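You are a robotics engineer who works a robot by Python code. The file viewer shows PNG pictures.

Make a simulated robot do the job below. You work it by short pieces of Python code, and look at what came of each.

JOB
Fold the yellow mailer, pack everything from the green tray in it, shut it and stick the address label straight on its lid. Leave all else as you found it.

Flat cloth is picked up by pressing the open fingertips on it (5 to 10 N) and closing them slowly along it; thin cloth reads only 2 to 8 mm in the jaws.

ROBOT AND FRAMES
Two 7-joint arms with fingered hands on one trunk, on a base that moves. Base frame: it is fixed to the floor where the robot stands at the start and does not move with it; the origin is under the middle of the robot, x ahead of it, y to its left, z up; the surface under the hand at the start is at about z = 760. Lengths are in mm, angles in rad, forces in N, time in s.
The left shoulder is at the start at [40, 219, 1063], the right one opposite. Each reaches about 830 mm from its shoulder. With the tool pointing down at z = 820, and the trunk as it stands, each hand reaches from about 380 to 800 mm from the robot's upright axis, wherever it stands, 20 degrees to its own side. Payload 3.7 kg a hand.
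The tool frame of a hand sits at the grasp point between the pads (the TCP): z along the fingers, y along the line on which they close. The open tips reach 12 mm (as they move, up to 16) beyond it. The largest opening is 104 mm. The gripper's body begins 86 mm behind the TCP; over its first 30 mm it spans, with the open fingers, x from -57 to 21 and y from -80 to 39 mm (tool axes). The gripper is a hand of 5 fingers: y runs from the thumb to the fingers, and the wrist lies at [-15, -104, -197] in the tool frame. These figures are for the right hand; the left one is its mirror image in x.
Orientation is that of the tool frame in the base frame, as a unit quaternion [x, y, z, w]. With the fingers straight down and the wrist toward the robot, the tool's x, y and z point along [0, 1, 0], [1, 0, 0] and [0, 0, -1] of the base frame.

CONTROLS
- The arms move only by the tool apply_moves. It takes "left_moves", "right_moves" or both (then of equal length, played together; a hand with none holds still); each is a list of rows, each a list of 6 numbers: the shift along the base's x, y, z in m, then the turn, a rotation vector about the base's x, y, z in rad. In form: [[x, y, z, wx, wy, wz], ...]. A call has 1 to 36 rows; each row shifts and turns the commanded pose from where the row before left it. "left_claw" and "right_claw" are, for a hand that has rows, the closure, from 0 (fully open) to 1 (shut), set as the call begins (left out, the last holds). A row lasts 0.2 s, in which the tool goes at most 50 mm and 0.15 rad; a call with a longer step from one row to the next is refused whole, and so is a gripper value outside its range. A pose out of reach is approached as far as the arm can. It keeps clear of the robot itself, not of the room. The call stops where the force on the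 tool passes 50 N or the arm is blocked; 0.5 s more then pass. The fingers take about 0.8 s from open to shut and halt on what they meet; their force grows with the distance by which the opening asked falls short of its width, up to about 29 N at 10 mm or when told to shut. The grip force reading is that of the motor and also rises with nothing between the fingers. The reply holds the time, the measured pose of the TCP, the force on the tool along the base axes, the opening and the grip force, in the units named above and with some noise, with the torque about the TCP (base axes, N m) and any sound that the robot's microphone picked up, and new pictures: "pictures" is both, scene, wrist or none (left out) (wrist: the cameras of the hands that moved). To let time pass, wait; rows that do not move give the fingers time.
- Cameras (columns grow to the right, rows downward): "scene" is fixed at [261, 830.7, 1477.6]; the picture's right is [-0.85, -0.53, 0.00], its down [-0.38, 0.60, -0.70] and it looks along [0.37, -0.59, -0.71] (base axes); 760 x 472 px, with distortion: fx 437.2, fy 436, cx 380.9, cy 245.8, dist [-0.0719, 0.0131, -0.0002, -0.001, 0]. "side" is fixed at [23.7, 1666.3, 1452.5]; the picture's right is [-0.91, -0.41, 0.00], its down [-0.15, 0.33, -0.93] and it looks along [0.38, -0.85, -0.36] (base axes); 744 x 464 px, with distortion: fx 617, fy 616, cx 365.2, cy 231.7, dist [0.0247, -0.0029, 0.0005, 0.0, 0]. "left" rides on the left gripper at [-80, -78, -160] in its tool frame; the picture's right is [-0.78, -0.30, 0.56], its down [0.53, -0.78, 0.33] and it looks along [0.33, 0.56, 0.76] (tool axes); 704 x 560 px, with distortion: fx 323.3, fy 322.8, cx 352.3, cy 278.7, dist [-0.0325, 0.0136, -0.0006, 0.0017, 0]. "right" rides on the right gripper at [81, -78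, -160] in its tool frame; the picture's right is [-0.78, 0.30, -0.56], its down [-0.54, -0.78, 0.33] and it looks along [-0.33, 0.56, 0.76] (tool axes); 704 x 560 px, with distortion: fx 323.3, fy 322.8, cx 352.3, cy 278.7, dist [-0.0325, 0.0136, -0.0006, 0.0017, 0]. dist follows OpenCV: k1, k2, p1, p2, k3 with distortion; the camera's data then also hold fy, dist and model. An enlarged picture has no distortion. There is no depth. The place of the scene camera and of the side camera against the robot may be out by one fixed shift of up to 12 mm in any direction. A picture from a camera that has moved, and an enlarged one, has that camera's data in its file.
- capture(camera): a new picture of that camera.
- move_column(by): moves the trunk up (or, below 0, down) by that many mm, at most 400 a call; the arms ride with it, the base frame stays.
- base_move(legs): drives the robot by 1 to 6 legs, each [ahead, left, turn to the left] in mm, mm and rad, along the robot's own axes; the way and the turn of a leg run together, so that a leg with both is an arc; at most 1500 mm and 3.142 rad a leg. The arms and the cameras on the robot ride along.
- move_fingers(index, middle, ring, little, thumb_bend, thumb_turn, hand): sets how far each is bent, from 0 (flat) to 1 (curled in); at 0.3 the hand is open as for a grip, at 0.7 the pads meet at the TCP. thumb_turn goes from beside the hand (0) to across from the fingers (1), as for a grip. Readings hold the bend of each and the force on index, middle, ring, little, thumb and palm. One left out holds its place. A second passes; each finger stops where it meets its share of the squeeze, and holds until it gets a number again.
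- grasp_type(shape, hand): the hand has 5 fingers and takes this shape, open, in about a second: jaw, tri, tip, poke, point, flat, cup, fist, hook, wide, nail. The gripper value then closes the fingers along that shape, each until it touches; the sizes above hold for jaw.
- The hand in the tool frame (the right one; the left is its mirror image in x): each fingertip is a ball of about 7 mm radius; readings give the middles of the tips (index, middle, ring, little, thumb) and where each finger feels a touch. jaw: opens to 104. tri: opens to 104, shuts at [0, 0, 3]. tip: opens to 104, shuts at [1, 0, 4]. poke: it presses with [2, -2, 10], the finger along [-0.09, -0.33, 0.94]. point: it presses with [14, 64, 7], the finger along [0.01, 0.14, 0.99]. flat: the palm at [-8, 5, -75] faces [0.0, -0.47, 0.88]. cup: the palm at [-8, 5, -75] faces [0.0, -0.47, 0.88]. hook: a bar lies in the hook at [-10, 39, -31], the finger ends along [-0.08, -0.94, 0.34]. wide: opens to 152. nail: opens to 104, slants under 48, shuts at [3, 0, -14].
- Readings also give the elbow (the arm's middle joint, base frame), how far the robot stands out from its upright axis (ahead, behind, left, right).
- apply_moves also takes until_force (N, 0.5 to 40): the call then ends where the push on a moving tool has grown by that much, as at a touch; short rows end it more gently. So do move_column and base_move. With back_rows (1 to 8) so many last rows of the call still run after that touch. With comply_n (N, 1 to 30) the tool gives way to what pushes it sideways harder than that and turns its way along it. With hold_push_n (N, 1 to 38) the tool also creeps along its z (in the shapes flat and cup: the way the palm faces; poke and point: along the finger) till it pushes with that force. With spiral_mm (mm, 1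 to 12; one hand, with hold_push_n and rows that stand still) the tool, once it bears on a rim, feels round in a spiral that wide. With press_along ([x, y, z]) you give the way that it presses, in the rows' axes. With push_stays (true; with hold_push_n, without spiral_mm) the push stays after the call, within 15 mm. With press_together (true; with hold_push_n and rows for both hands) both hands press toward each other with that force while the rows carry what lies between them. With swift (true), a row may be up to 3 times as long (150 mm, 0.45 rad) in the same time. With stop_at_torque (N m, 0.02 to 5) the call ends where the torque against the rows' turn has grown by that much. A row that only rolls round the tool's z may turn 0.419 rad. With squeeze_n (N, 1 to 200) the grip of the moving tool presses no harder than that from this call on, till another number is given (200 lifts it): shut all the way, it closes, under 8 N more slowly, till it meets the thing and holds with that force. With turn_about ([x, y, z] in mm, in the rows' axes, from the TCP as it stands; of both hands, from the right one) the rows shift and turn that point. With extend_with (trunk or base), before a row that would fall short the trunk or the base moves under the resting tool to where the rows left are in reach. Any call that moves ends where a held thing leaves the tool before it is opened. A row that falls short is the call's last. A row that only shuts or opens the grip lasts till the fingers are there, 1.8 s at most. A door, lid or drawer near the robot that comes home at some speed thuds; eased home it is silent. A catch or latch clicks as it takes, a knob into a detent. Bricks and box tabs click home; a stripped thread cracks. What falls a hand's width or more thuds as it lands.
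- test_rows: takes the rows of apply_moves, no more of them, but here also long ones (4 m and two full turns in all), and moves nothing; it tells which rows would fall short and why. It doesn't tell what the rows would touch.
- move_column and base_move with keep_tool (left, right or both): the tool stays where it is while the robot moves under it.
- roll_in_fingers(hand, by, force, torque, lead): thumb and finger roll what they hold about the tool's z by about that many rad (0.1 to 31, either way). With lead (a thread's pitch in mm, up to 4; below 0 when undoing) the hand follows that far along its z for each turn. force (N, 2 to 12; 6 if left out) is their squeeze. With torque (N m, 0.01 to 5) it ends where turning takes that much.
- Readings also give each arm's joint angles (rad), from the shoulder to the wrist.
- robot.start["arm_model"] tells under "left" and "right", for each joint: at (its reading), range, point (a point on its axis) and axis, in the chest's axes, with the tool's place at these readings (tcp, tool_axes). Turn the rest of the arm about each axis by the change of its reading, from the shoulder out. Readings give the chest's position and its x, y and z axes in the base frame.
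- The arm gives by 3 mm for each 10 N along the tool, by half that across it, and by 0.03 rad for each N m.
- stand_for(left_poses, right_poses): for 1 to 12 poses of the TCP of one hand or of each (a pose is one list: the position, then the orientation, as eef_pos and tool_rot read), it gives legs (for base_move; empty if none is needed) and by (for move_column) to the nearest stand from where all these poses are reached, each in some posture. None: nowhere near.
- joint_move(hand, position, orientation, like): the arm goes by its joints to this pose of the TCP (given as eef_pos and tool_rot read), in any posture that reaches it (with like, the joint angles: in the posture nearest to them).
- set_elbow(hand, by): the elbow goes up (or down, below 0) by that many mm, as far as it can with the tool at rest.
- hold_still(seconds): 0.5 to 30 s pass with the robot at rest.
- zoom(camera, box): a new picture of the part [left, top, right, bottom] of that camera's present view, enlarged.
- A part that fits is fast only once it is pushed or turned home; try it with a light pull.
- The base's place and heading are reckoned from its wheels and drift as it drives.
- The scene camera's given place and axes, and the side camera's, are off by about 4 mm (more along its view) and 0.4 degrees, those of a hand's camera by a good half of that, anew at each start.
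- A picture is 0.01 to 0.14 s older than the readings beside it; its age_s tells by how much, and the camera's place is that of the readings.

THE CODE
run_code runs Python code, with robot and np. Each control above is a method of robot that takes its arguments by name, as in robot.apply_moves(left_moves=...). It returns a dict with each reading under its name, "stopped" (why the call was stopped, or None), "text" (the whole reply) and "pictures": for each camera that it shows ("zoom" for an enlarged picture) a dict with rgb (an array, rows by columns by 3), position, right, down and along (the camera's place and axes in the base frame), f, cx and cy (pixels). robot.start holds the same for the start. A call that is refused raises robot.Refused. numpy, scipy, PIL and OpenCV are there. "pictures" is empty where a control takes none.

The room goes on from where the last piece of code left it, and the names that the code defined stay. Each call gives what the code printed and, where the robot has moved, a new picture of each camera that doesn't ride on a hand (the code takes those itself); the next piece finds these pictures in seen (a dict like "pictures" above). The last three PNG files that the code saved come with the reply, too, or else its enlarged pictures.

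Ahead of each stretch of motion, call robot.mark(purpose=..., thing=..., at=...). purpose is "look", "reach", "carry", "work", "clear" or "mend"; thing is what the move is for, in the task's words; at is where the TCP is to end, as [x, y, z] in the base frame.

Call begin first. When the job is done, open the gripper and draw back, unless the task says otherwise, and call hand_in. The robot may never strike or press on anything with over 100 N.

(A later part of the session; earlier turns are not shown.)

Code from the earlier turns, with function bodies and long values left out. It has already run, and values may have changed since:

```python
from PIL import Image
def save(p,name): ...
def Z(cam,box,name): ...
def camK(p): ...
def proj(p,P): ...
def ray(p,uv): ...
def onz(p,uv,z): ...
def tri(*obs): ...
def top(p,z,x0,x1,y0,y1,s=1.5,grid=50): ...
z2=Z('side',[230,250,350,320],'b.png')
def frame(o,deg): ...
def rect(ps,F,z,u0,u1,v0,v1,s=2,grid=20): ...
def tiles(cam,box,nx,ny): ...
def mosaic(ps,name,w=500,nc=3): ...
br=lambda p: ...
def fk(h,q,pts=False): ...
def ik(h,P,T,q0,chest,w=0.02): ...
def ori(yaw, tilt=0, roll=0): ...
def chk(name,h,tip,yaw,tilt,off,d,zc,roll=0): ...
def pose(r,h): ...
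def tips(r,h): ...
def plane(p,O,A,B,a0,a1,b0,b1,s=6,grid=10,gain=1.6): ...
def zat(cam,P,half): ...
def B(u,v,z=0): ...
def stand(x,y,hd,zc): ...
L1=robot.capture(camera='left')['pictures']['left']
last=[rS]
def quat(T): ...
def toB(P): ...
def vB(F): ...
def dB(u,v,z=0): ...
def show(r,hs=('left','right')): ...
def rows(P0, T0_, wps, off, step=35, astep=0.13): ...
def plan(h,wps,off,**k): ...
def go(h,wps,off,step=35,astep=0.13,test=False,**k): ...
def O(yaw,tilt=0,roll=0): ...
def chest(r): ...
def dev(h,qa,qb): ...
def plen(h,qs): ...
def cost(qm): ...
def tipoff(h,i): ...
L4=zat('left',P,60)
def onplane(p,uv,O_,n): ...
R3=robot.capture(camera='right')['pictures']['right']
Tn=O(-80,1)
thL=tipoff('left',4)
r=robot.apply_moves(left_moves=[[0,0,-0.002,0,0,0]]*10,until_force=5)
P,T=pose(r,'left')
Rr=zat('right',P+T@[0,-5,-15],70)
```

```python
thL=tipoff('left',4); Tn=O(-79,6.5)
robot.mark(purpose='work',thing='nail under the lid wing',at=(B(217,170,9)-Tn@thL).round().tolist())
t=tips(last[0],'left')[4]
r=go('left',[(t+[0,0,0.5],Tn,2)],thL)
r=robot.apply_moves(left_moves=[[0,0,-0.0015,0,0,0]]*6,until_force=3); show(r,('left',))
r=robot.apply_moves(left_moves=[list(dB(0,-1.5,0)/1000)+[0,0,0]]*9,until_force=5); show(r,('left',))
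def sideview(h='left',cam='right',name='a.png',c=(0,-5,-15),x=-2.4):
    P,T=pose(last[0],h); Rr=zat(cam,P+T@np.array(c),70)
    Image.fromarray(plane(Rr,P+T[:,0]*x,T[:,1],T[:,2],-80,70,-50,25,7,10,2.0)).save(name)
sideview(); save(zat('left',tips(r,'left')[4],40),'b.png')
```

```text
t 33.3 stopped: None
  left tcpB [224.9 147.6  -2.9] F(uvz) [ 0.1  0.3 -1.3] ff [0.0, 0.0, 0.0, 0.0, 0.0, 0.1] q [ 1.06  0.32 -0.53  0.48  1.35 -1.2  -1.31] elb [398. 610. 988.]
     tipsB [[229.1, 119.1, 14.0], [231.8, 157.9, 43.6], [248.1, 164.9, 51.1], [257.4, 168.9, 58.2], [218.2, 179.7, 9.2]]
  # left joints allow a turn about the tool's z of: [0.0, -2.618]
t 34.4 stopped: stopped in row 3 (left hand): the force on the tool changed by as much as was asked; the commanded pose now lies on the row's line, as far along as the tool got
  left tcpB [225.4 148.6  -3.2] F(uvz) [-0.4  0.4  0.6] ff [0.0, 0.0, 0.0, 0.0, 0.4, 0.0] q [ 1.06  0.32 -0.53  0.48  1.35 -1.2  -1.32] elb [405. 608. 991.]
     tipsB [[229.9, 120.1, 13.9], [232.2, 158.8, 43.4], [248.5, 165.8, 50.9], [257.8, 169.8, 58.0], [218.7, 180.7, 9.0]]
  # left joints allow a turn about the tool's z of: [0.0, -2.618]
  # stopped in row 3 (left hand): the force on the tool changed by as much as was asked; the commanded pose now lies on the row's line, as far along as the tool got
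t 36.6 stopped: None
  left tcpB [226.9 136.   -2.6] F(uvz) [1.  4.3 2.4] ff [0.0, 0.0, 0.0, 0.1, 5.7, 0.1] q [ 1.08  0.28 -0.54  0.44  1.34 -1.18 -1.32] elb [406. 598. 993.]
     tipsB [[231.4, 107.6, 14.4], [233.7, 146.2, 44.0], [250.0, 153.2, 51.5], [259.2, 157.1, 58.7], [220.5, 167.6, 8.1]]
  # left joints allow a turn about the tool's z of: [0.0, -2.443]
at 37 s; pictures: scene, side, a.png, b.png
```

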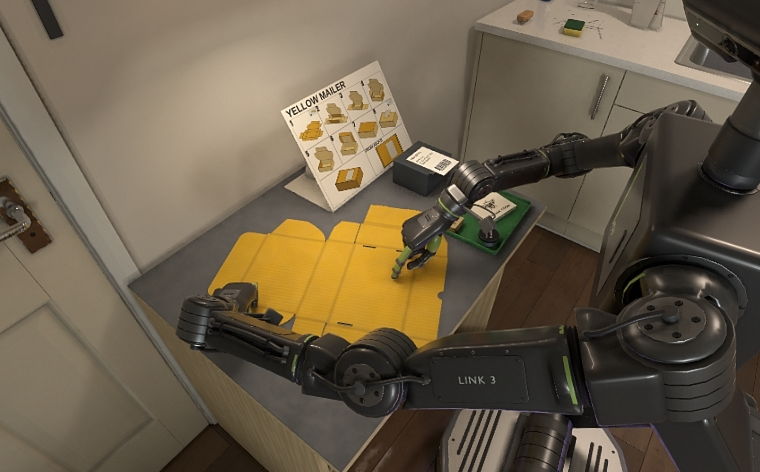

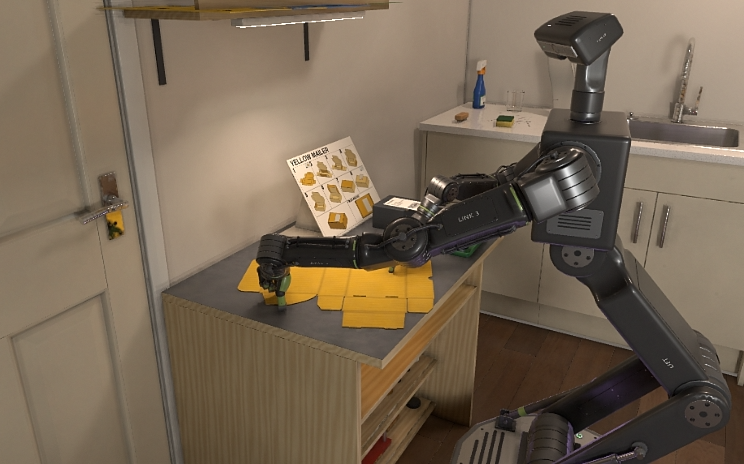

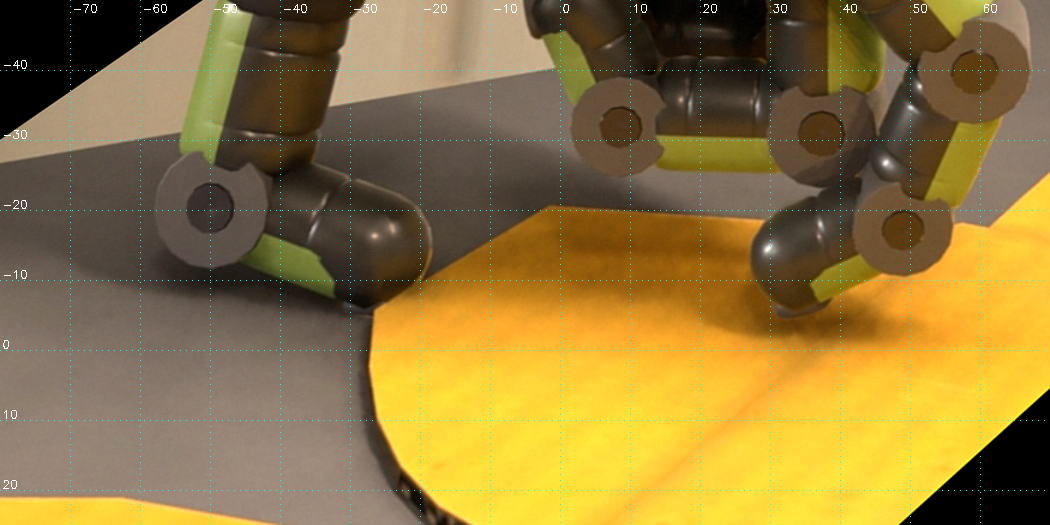

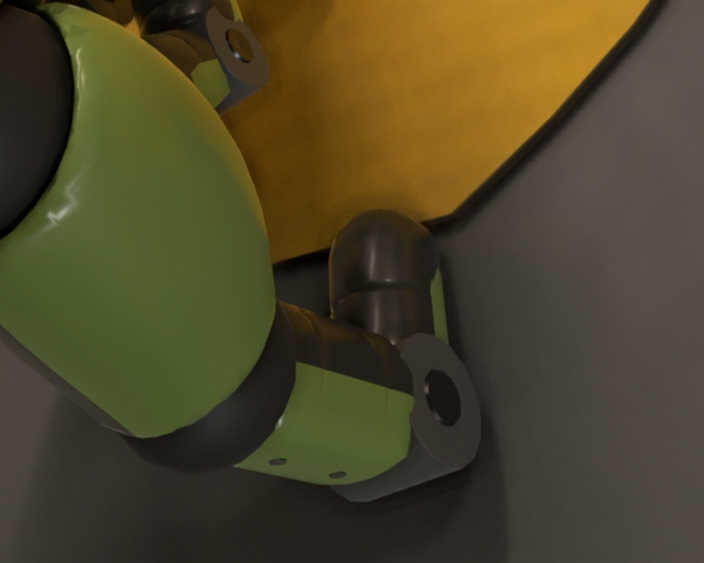

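```python
robot.mark(purpose='work',thing='lift the lid wing',at=(B(220,167,20)-Tn@thL).round().tolist())
r=robot.apply_moves(left_moves=[list(dB(0,-0.2,2)/1000)+[0,0,0]]*5,hold_push_n=3,press_along=list(dB(0,-1,0))); show(r)
sideview(); save(zat('side',B(220,165,10),50),'b.png')
```

```text
t 38.0 stopped: None
  left tcpB [225.  132.5   6. ] F(uvz) [ 1.  -0.1  0.2] ff [0.0, 0.0, 0.0, 0.1, 0.0, 0.0] q [ 1.08  0.3  -0.54  0.49  1.33 -1.2  -1.28] elb [405. 598. 992.]
     tipsB [[229.4, 104.1, 23.2], [231.7, 142.9, 52.5], [248.1, 150.0, 60.0], [257.3, 154.0, 67.1], [217.8, 162.5, 17.6]]
  right tcpB [-82.1 -70.8   5. ] F(uvz) [-0.4 -1.1 12.4] ff [12.0, 0.0, 0.0, 0.0, 0.1, 0.0] q [ 0.6   0.71 -0.97  2.04  0.74 -1.08  0.25] elb [ 340. -123.  925.]
     tipsB [[-34.6, -28.0, 7.3], [-84.1, -83.2, 61.9], [-79.7, -98.2, 66.7], [-74.6, -109.5, 71.0], [-65.8, -40.0, 33.0]]
  # left joints allow a turn about the tool's z of: [0.0, -2.618]
at 38 s; pictures: scene, side, a.png, b.png
```

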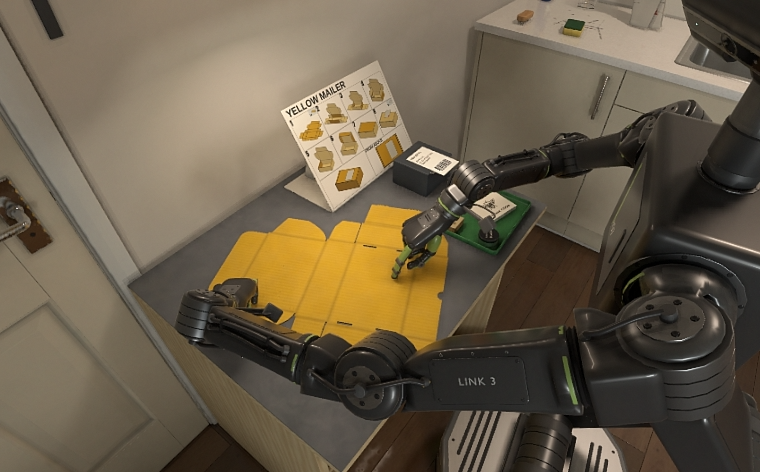

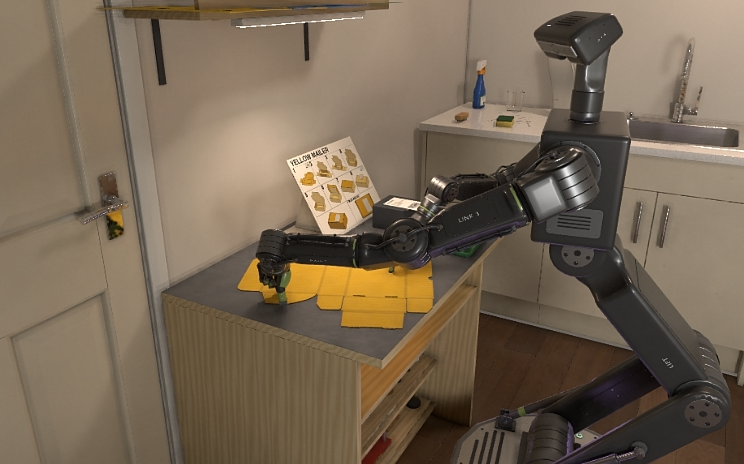

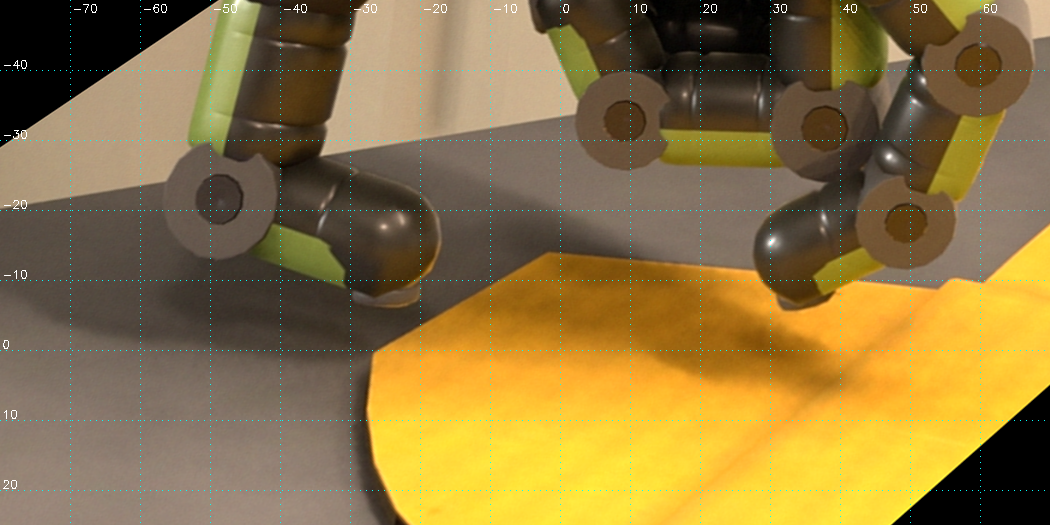

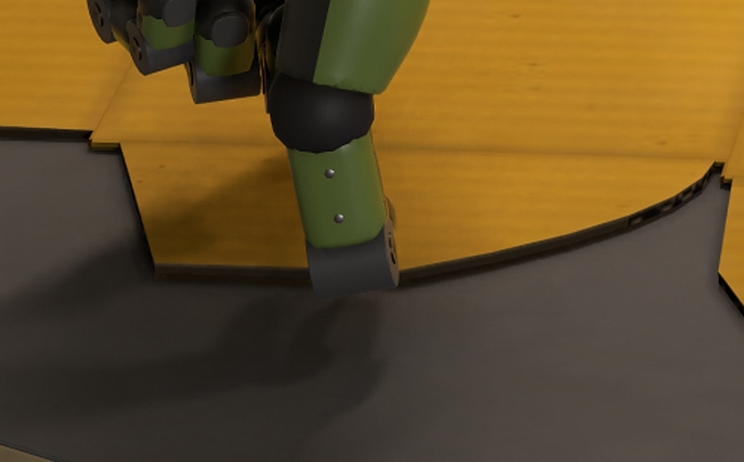

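```python
sz=zat('side',B(215,150,3),80); save(sz,'a.png')
lz=zat('left',B(200,160,3),45); save(lz,'b.png')
rz=zat('right',B(215,150,3),70); save(rz,'c.png')
```

```text
at 38 s; pictures: a.png, b.png, c.png
```

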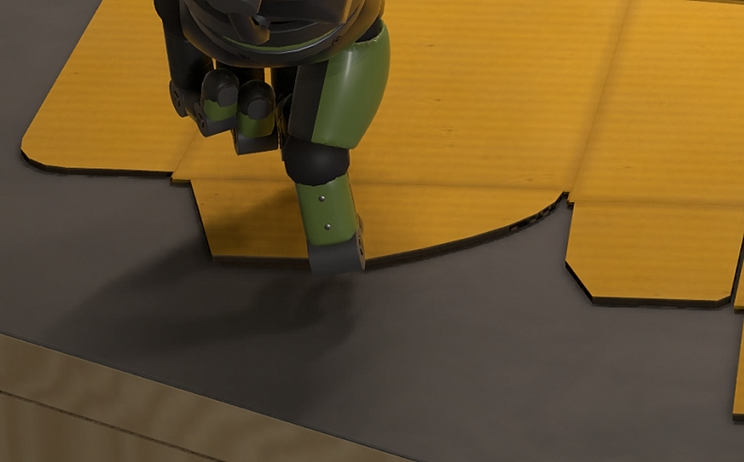

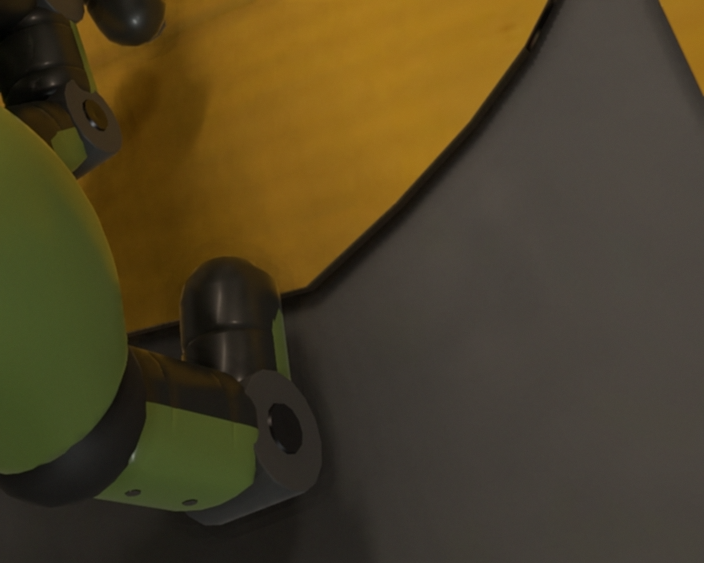

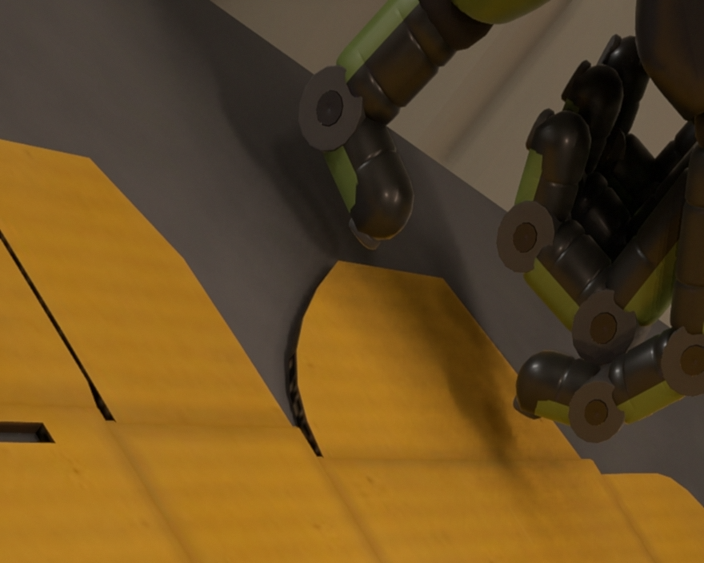

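```python
sz=zat('side',B(215,150,3),110)
Fs=frame((579,344.5),21.6)
a=rect([z2],Fs,763,110,300,80,200,5,10); b=rect([sz],Fs,763,110,300,80,200,5,10)
Image.fromarray(np.hstack([a,b])).save('a.png')
```

```text
at 38 s; pictures: a.png
```

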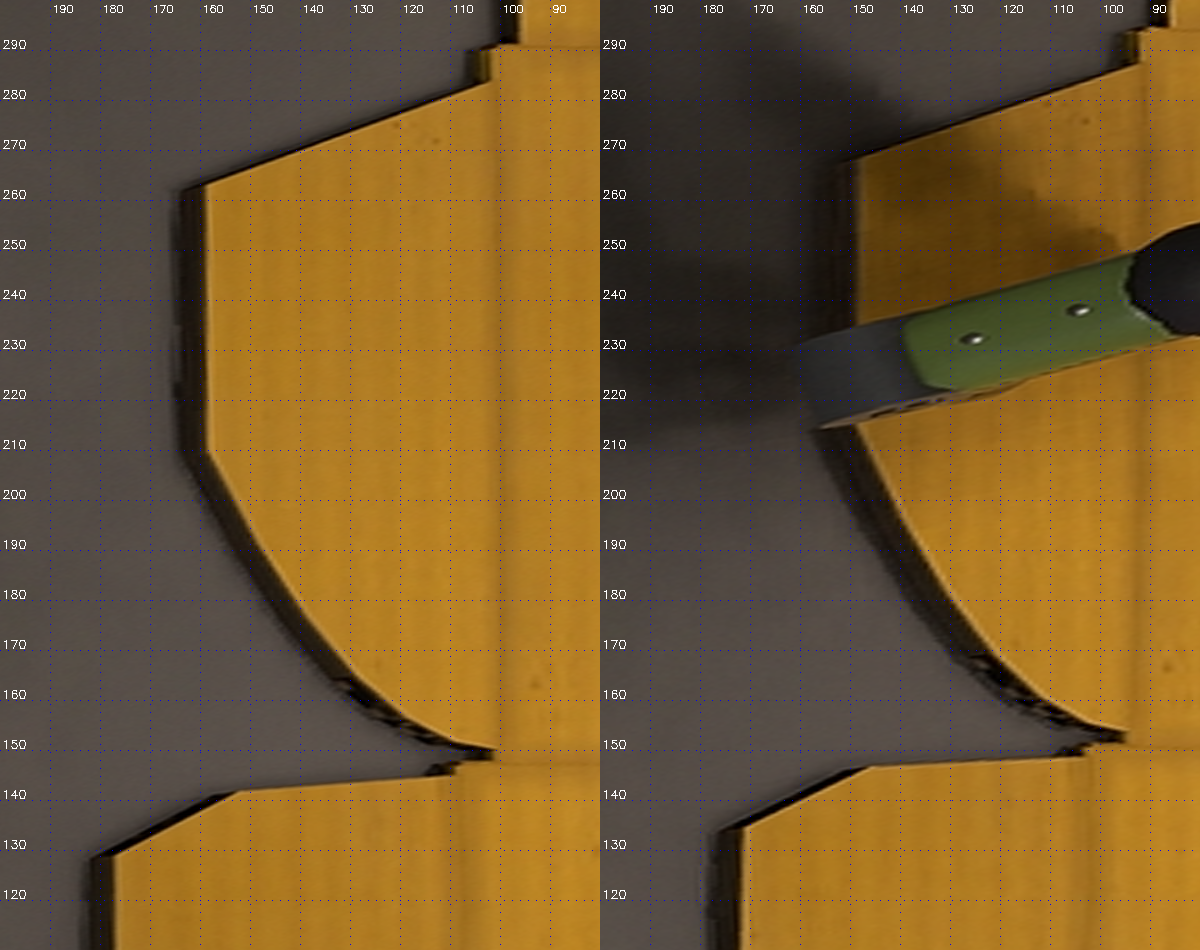

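```python
robot.mark(purpose='work',thing='hold the mailer floor down',at=list(last[0]['right_eef_pos']))
r=robot.apply_moves(right_moves=[[0]*6]*4,hold_push_n=22,push_stays=True); show(r,('right',))
robot.mark(purpose='mend',thing='nail under the lid wing',at=(B(220,163,9)-Tn@thL).round().tolist())
Tn=O(-80,5.5); thL=tipoff('left',4)
r=go('left',[(B(220,170,15),Tn,1),(B(220,170,12),Tn,1)],thL)
r=robot.apply_moves(left_moves=[[0,0,-0.0015,0,0,0]]*6,until_force=5); show(r,('left',))
r=robot.apply_moves(left_moves=[list(dB(0,-1.5,0)/1000)+[0,0,0]]*8,until_force=6); show(r)
sideview(); save(zat('left',tips(r,'left')[4],30),'b.png'); save(zat('right',tips(r,'left')[4],25),'c.png')
```

```text
t 39.0 stopped: None
  right tcpB [-80.5 -68.7   3.6] F(uvz) [-5.3 -4.8 21.4] ff [21.1, 0.0, 0.1, 0.1, 0.0, 0.0] q [ 0.59  0.72 -0.97  2.03  0.74 -1.04  0.25] elb [ 336. -124.  922.]
     tipsB [[-33.2, -25.8, 7.2], [-83.4, -81.8, 60.3], [-79.1, -96.8, 65.0], [-74.0, -108.2, 69.2], [-64.7, -38.1, 32.3]]
  # right joints allow a turn about the tool's z of: [1.745, -3.491]
t 40.6 stopped: None
  left tcpB [226.2 138.5  -1.3] F(uvz) [ 0.  -0.4 -0.1] ff [0.0, 0.0, 0.1, 0.1, 0.0, 0.0] q [ 1.11  0.27 -0.53  0.38  1.34 -1.2  -1.37] elb [ 412.  595. 1002.]
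     tipsB [[230.1, 109.9, 15.6], [233.2, 148.3, 45.3], [249.7, 155.0, 52.8], [259.1, 158.7, 60.0], [219.5, 169.8, 10.8]]
  # left joints allow a turn about the tool's z of: [0.0, -2.618]
t 42.2 stopped: stopped in row 6 (left hand): the force on the tool changed by as much as was asked; the commanded pose now lies on the row's line, as far along as the tool got
  left tcpB [225.7 139.3  -4.4] F(uvz) [-0.5 -0.8  2.2] ff [0.0, 0.0, 0.0, 0.0, 1.1, 0.1] q [ 1.12  0.26 -0.53  0.35  1.34 -1.19 -1.39] elb [ 411.  594. 1005.]
     tipsB [[229.6, 110.7, 12.4], [232.7, 149.0, 42.2], [249.1, 155.7, 49.8], [258.5, 159.4, 57.0], [219.1, 170.6, 7.8]]
  # left joints allow a turn about the tool's z of: [0.0, -2.443]
  # stopped in row 6 (left hand): the force on the tool changed by as much as was asked; the commanded pose now lies on the row's line, as far along as the tool got
t 44.5 stopped: stopped in row 8 (left hand): the force on the tool changed by as much as was asked; the commanded pose now lies on the row's line, as far along as the tool got
  left tcpB [227.9 129.9  -3.6] F(uvz) [0.1 1.6 0. ] ff [0.0, 0.1, 0.0, 0.0, 2.6, 0.0] q [ 1.14  0.24 -0.53  0.31  1.33 -1.18 -1.4 ] elb [ 417.  588. 1008.]
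     tipsB [[231.9, 101.2, 13.1], [234.9, 139.5, 43.1], [251.3, 146.1, 50.7], [260.6, 149.8, 57.9], [221.8, 160.6, 8.7]]
  right tcpB [-80.6 -68.6   2.9] F(uvz) [-3.6 -4.7 19.5] ff [19.0, 0.0, 0.1, 0.0, 0.1, 0.0] q [ 0.59  0.71 -0.97  2.03  0.73 -1.04  0.25] elb [ 338. -124.  920.]
     tipsB [[-33.0, -24.2, 8.0], [-83.8, -81.9, 59.5], [-79.5, -96.8, 64.3], [-74.4, -108.3, 68.4], [-64.9, -38.2, 31.7]]
  # left joints allow a turn about the tool's z of: [0.0, -2.443]
  # stopped in row 8 (left hand): the force on the tool changed by as much as was asked; the commanded pose now lies on the row's line, as far along as the tool got
at 45 s; pictures: scene, side, a.png, b.png, c.png
```

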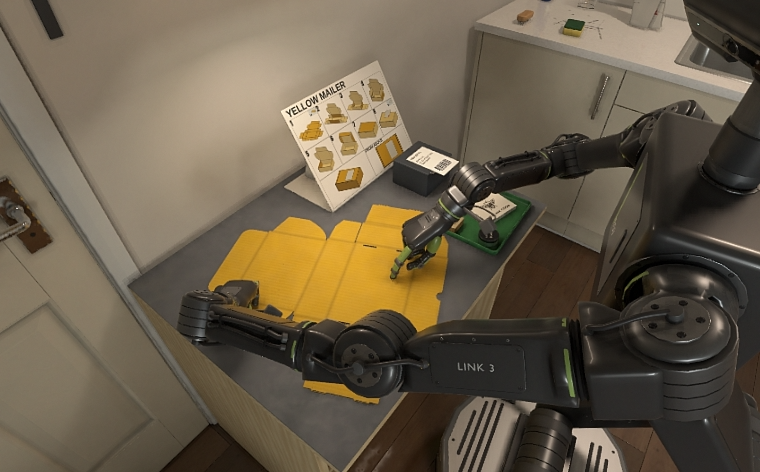

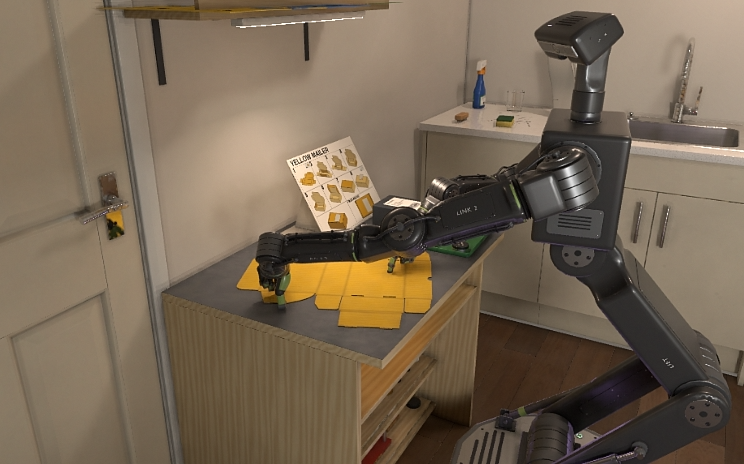

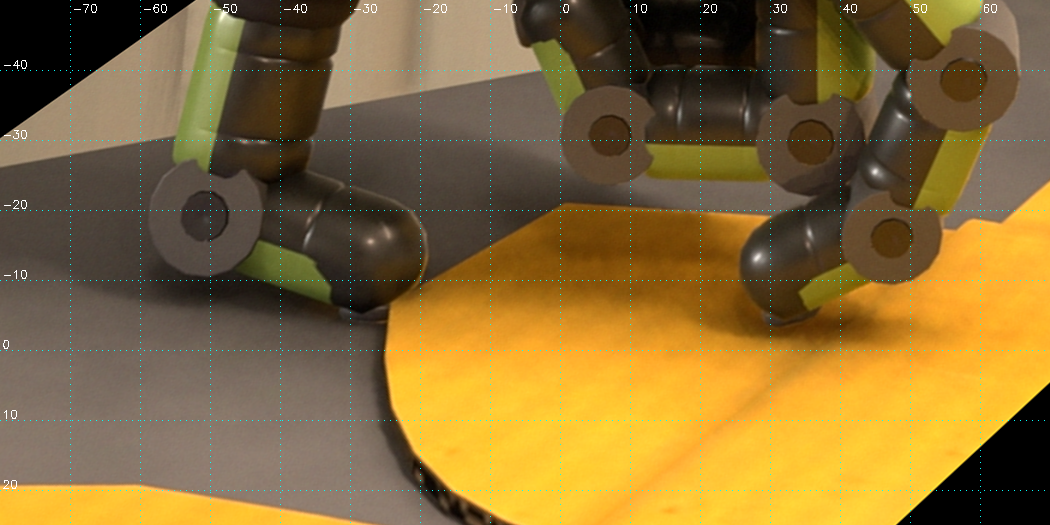

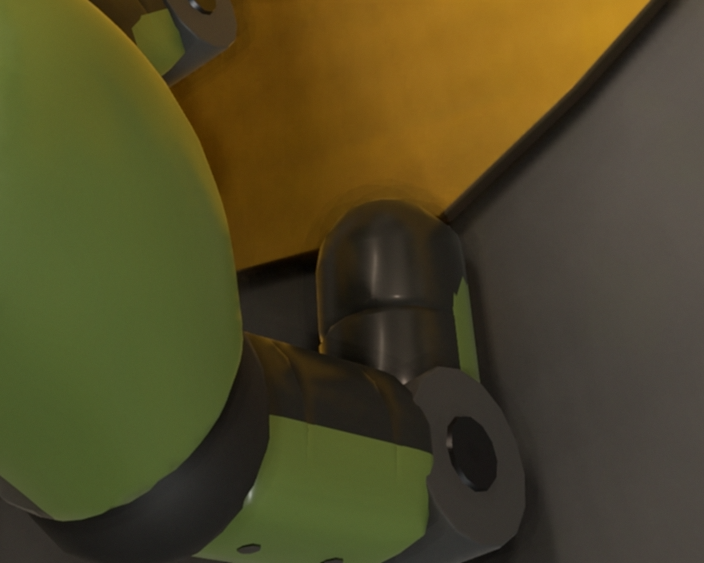

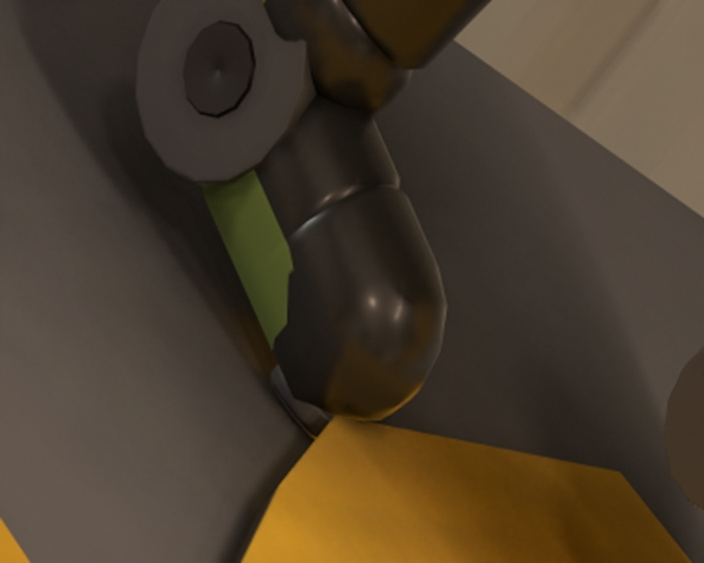

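```python
robot.mark(purpose='work',thing='lift the lid wing',at=(B(220,158,30)-Tn@thL).round().tolist())
r=robot.apply_moves(left_moves=[list(dB(0,-0.5,0)/1000)+[0,0,0]]+[[0]*6]+[list(dB(0,0,1)/1000)+[0,0,0]]*4,hold_push_n=4.5,press_along=list(dB(0,-1,0))); show(r)
sideview(); save(zat('side',B(215,160,10),50),'b.png'); save(zat('right',tips(r,'left')[4],25),'c.png')
```

```text
t 46.2 stopped: None
  left tcpB [227.1 128.7  -2.4] F(uvz) [ 1.1  5.2 -0.6] ff [0.1, 0.1, 0.0, 0.1, 4.4, 0.0] q [ 1.15  0.23 -0.53  0.28  1.32 -1.19 -1.4 ] elb [ 421.  582. 1012.]
     tipsB [[231.0, 100.0, 14.2], [234.5, 138.1, 44.3], [251.0, 144.6, 51.8], [260.5, 148.2, 58.9], [220.2, 160.2, 8.0]]
  right tcpB [-78.9 -68.6   3.2] F(uvz) [-3.4 -4.3 22.1] ff [21.4, 0.1, 0.0, 0.0, 0.0, 0.0] q [ 0.59  0.71 -0.97  2.02  0.73 -1.04  0.24] elb [ 337. -122.  920.]
     tipsB [[-30.9, -24.0, 7.6], [-82.0, -82.0, 59.8], [-77.7, -96.9, 64.5], [-72.6, -108.4, 68.6], [-63.2, -38.2, 32.1]]
  # left joints allow a turn about the tool's z of: [0.0, -2.443]
at 46 s; pictures: scene, side, a.png, b.png, c.png
```

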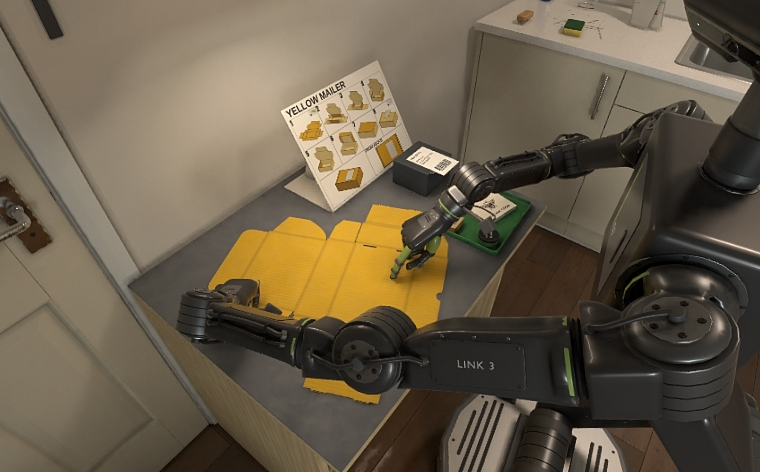

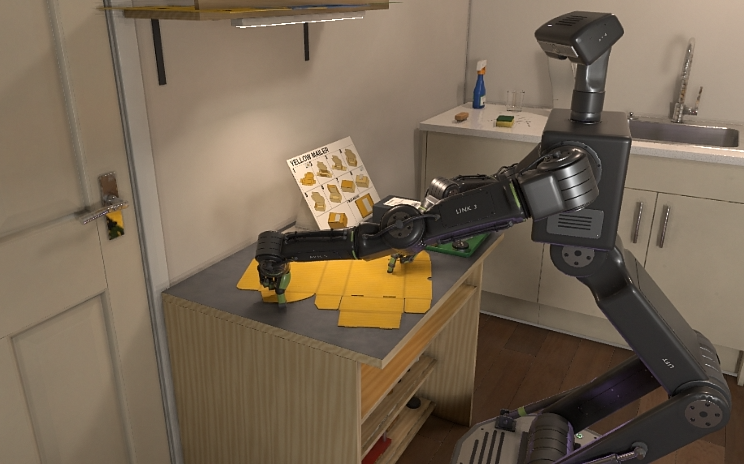

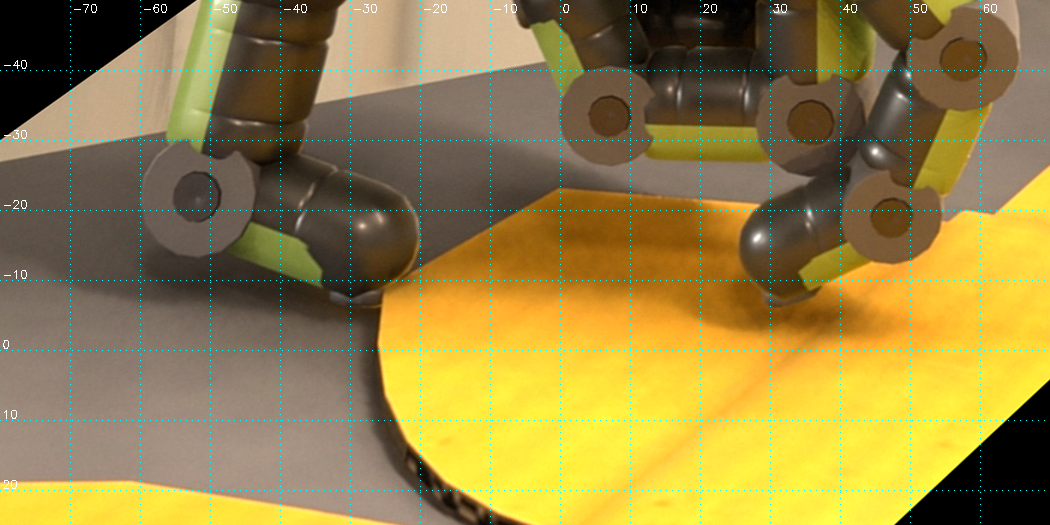

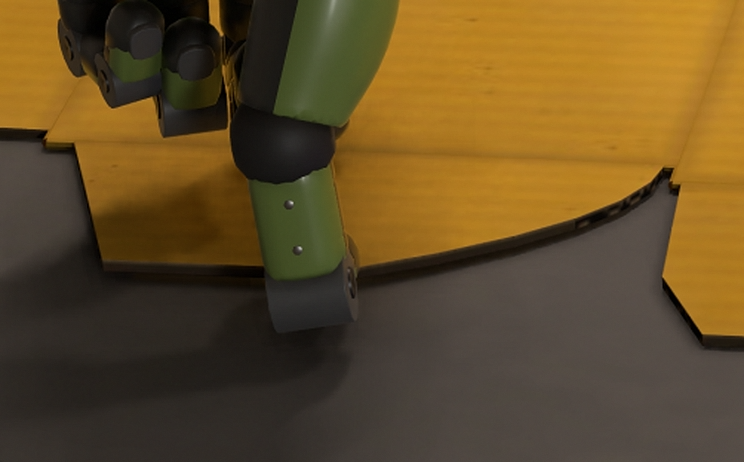

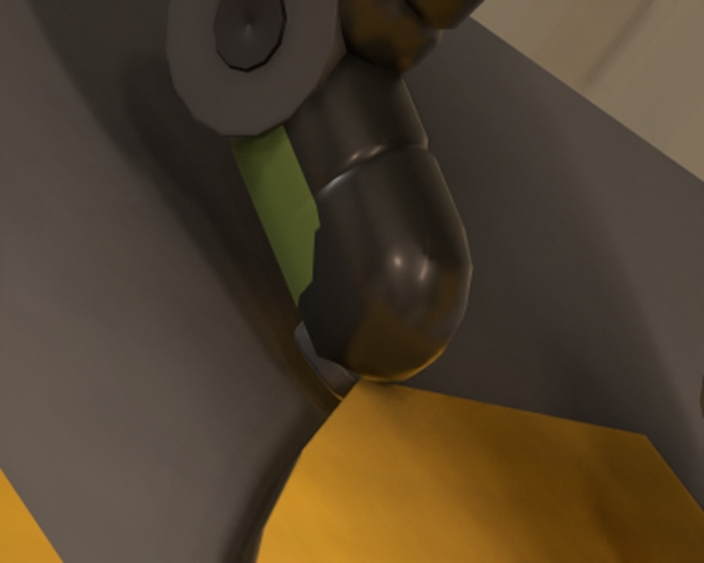

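```python
def arcrows(R,a0,a1,n,e):
    # rows along an arc of radius R about a crease; e is the horizontal unit vector from the crease out to the edge
    aa=np.radians(np.linspace(a0,a1,n+1)); P=np.outer(R*np.cos(aa),e)+np.outer(R*np.sin(aa),[0,0,1])
    return [list(d/1000)+[0,0,0] for d in np.diff(P,axis=0)]
r=robot.apply_moves(left_moves=arcrows(61,3,23,11,dB(0,1)),hold_push_n=4,press_along=list(dB(0,-0.985,-0.17))); show(r)
sideview(); save(zat('side',B(215,140,10),90),'b.png'); save(zat('right',B(200,130,10),90),'c.png')
```

```text
t 49.0 stopped: None
  left tcpB [226.4 120.6  19.6] F(uvz) [ 0.3 -0.6 -0.6] ff [0.1, 0.0, 0.1, 0.0, 0.1, 0.0] q [ 1.13  0.26 -0.54  0.43  1.3  -1.22 -1.29] elb [ 415.  592. 1008.]
     tipsB [[230.3, 91.9, 36.3], [233.8, 130.2, 66.2], [250.3, 136.8, 73.7], [259.7, 140.4, 80.8], [219.8, 151.5, 32.1]]
  right tcpB [-78.4 -68.8   2.8] F(uvz) [-1.8 -2.7 21.5] ff [21.5, 0.1, 0.0, 0.0, 0.0, 0.1] q [ 0.59  0.71 -0.97  2.02  0.73 -1.03  0.25] elb [ 336. -121.  921.]
     tipsB [[-30.4, -24.2, 7.5], [-81.7, -82.2, 59.3], [-77.5, -97.2, 64.0], [-72.4, -108.7, 68.2], [-62.8, -38.4, 31.8]]
  # left joints allow a turn about the tool's z of: [0.0, -2.443]
at 49 s; pictures: scene, side, a.png, b.png, c.png
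```

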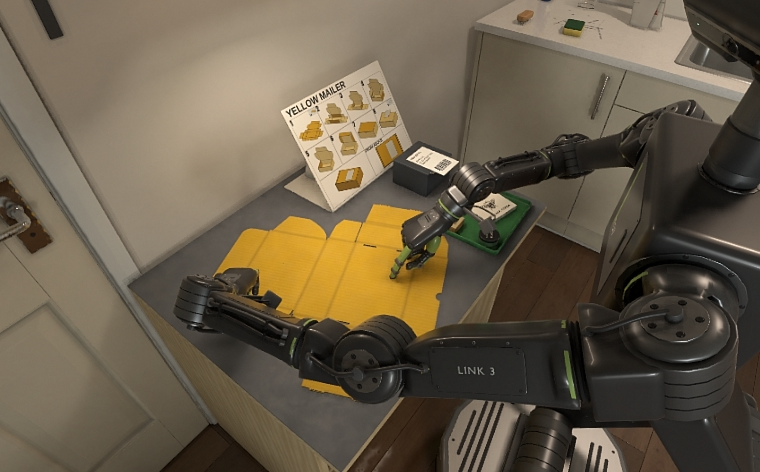

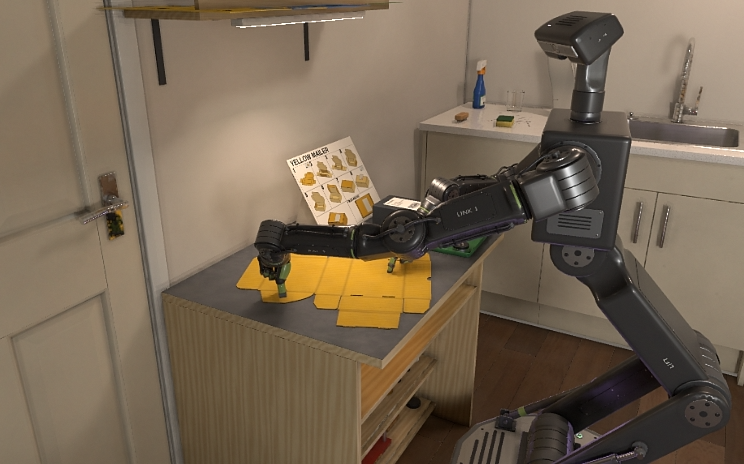

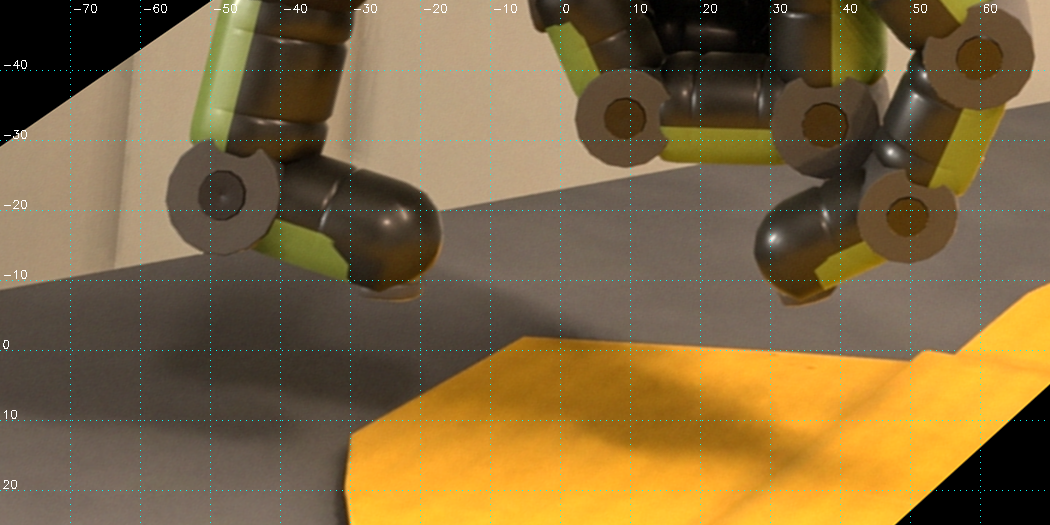

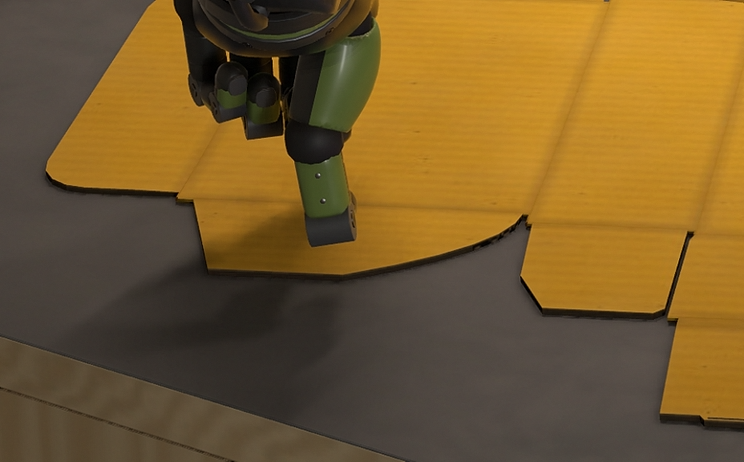

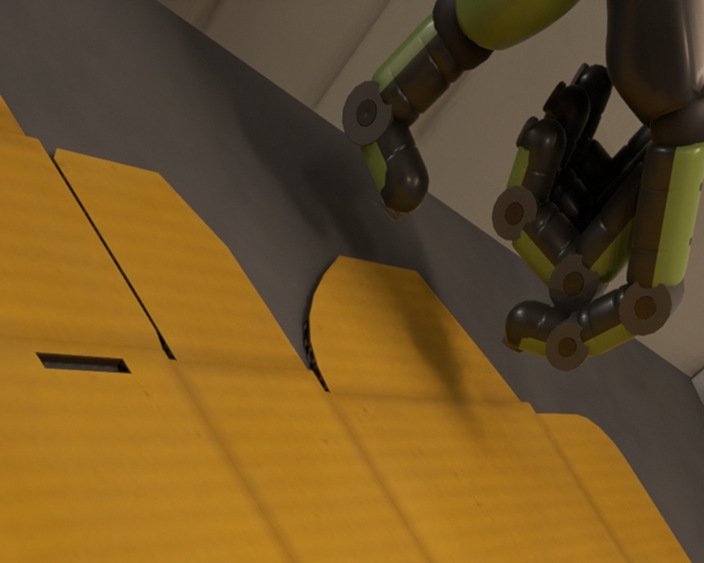

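```python
L5=robot.capture(camera='left')['pictures']['left']; R5=robot.capture(camera='right')['pictures']['right']
Image.fromarray(top(R5,763,350,950,100,700,1.7)).save('a.png')
Image.fromarray(top(L1,760,350,1050,100,760,1.5)).save('b.png')
Image.fromarray(top(L5,763,350,950,100,700,1.7)).save('c.png')
```

```text
at 49 s; pictures: a.png, b.png, c.png
```

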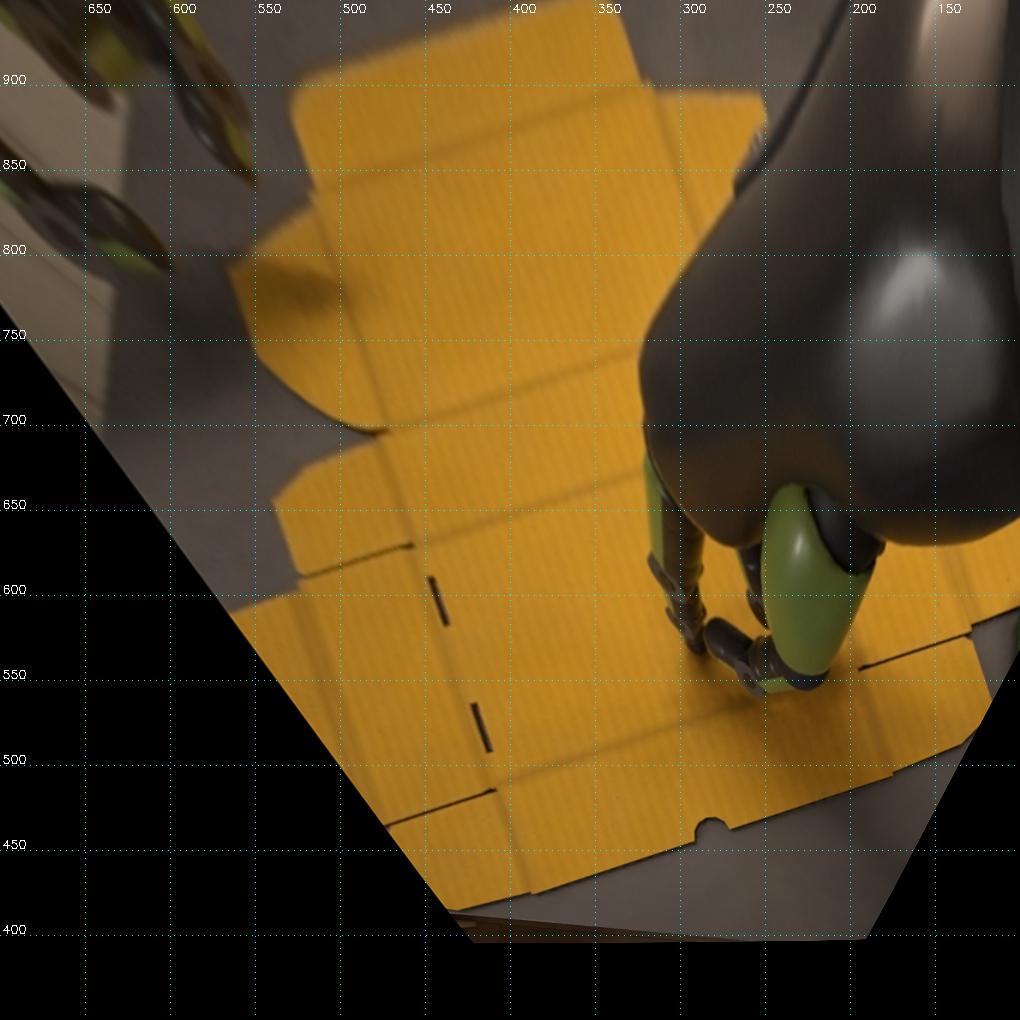

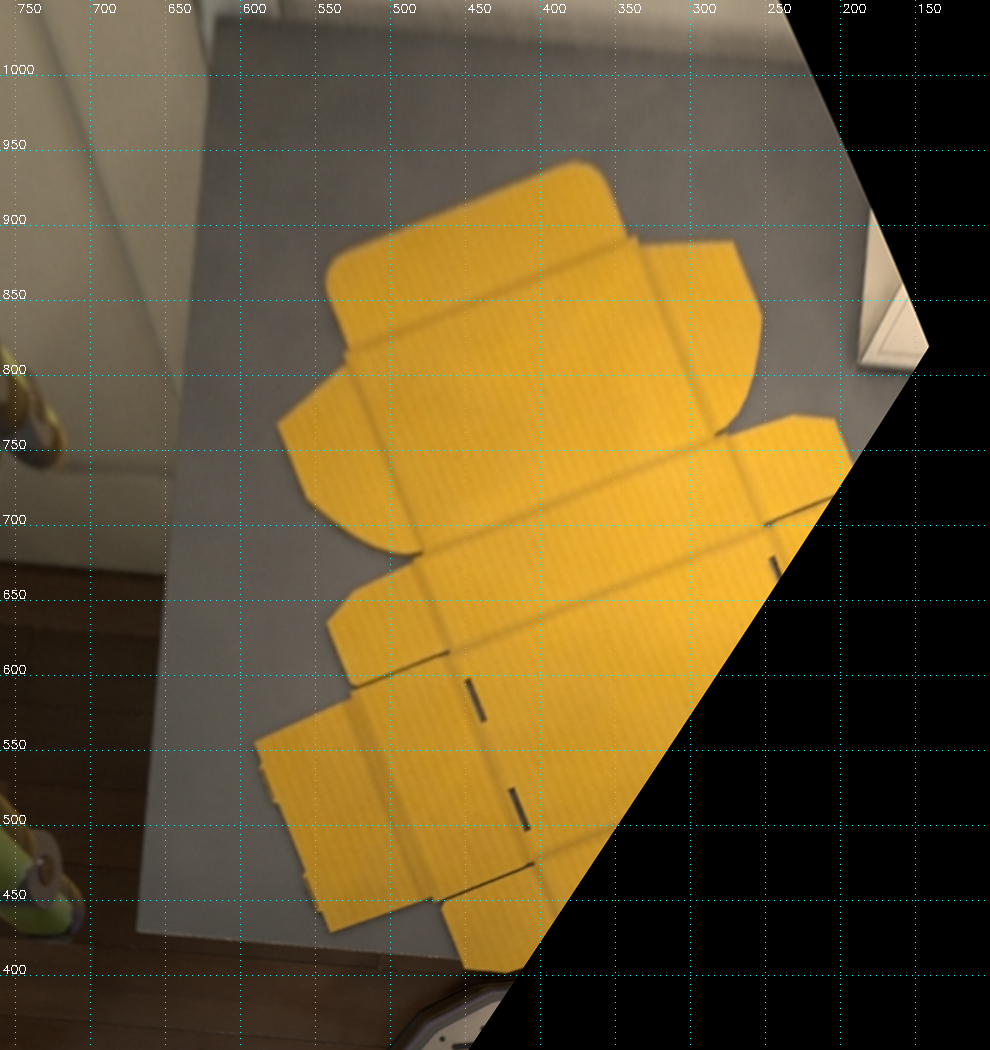

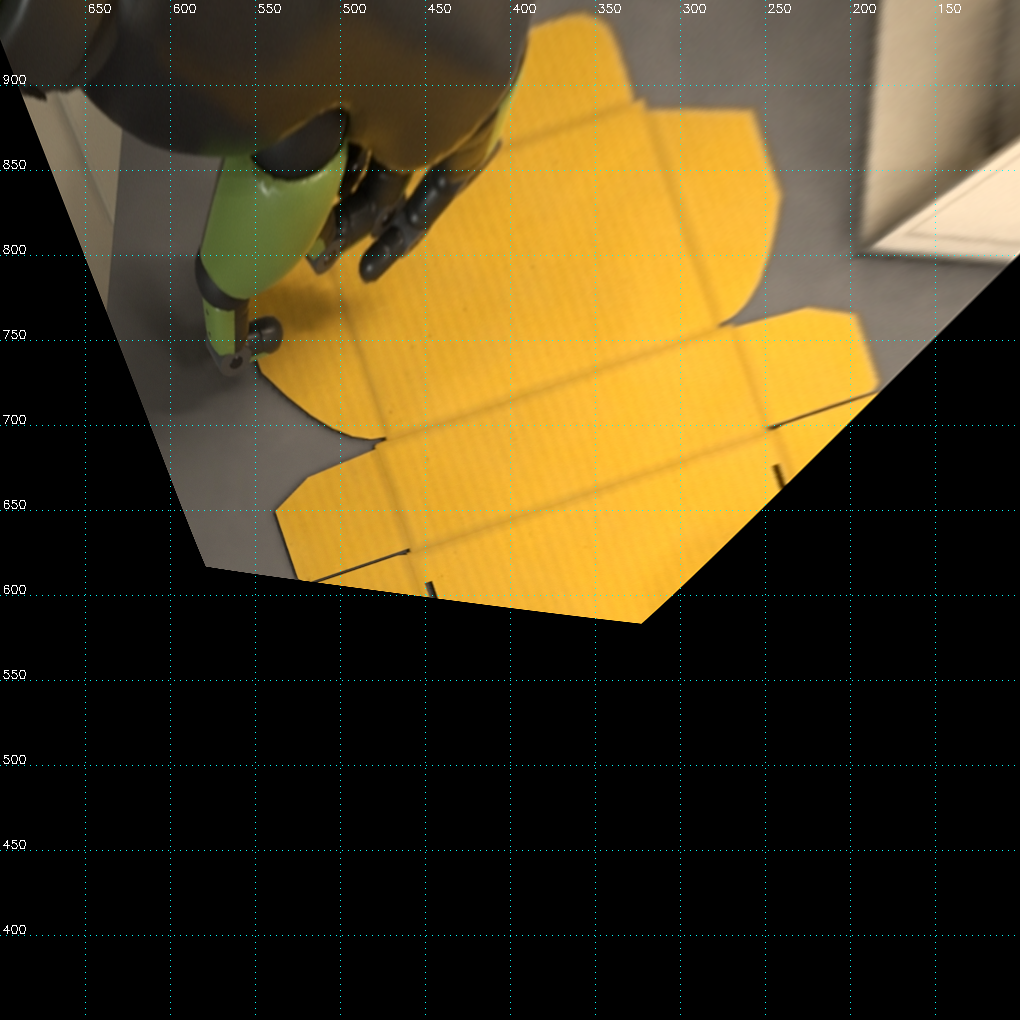

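```python
BC=np.array([592.5,325.5,760.]); BA=18.0
P,T=pose(last[0],'right')
robot.mark(purpose='carry',thing='slide the mailer blank to the table edges',at=(P+[-45,110,0]).round().tolist())
r=robot.apply_moves(right_moves=[[0,0,0.002,0,0,0]]+[[-0.0045,0.011,0,0,0,0]]*3,hold_push_n=8,press_along=[0,0,-1]); show(r,('right',))
R6=robot.capture(camera='right')['pictures']['right']
Image.fromarray(top(R6,763,350,950,100,700,1.7)).save('a.png'); print(tips(r,'right')[0], r['right_ft_force'])
```

```text
t 50.3 stopped: None
  right tcpB [-81.2 -39.6   8.8] F(uvz) [ 2.7 -6.9 15.2] ff [15.1, 0.1, 0.0, 0.0, 0.1, 0.0] q [ 0.61  0.62 -1.    2.05  0.64 -1.15  0.33] elb [346. -96. 910.]
     tipsB [[-41.1, -2.5, 8.8], [-83.1, -52.1, 65.6], [-78.1, -66.8, 70.6], [-72.4, -77.9, 74.9], [-66.7, -8.0, 37.0]]
  # right joints allow a turn about the tool's z of: [1.571, -3.491]
[554.13493542 310.45049813 768.81196803] [4.7, -5.7, 15.2]
at 50 s; pictures: scene, side, a.png
```

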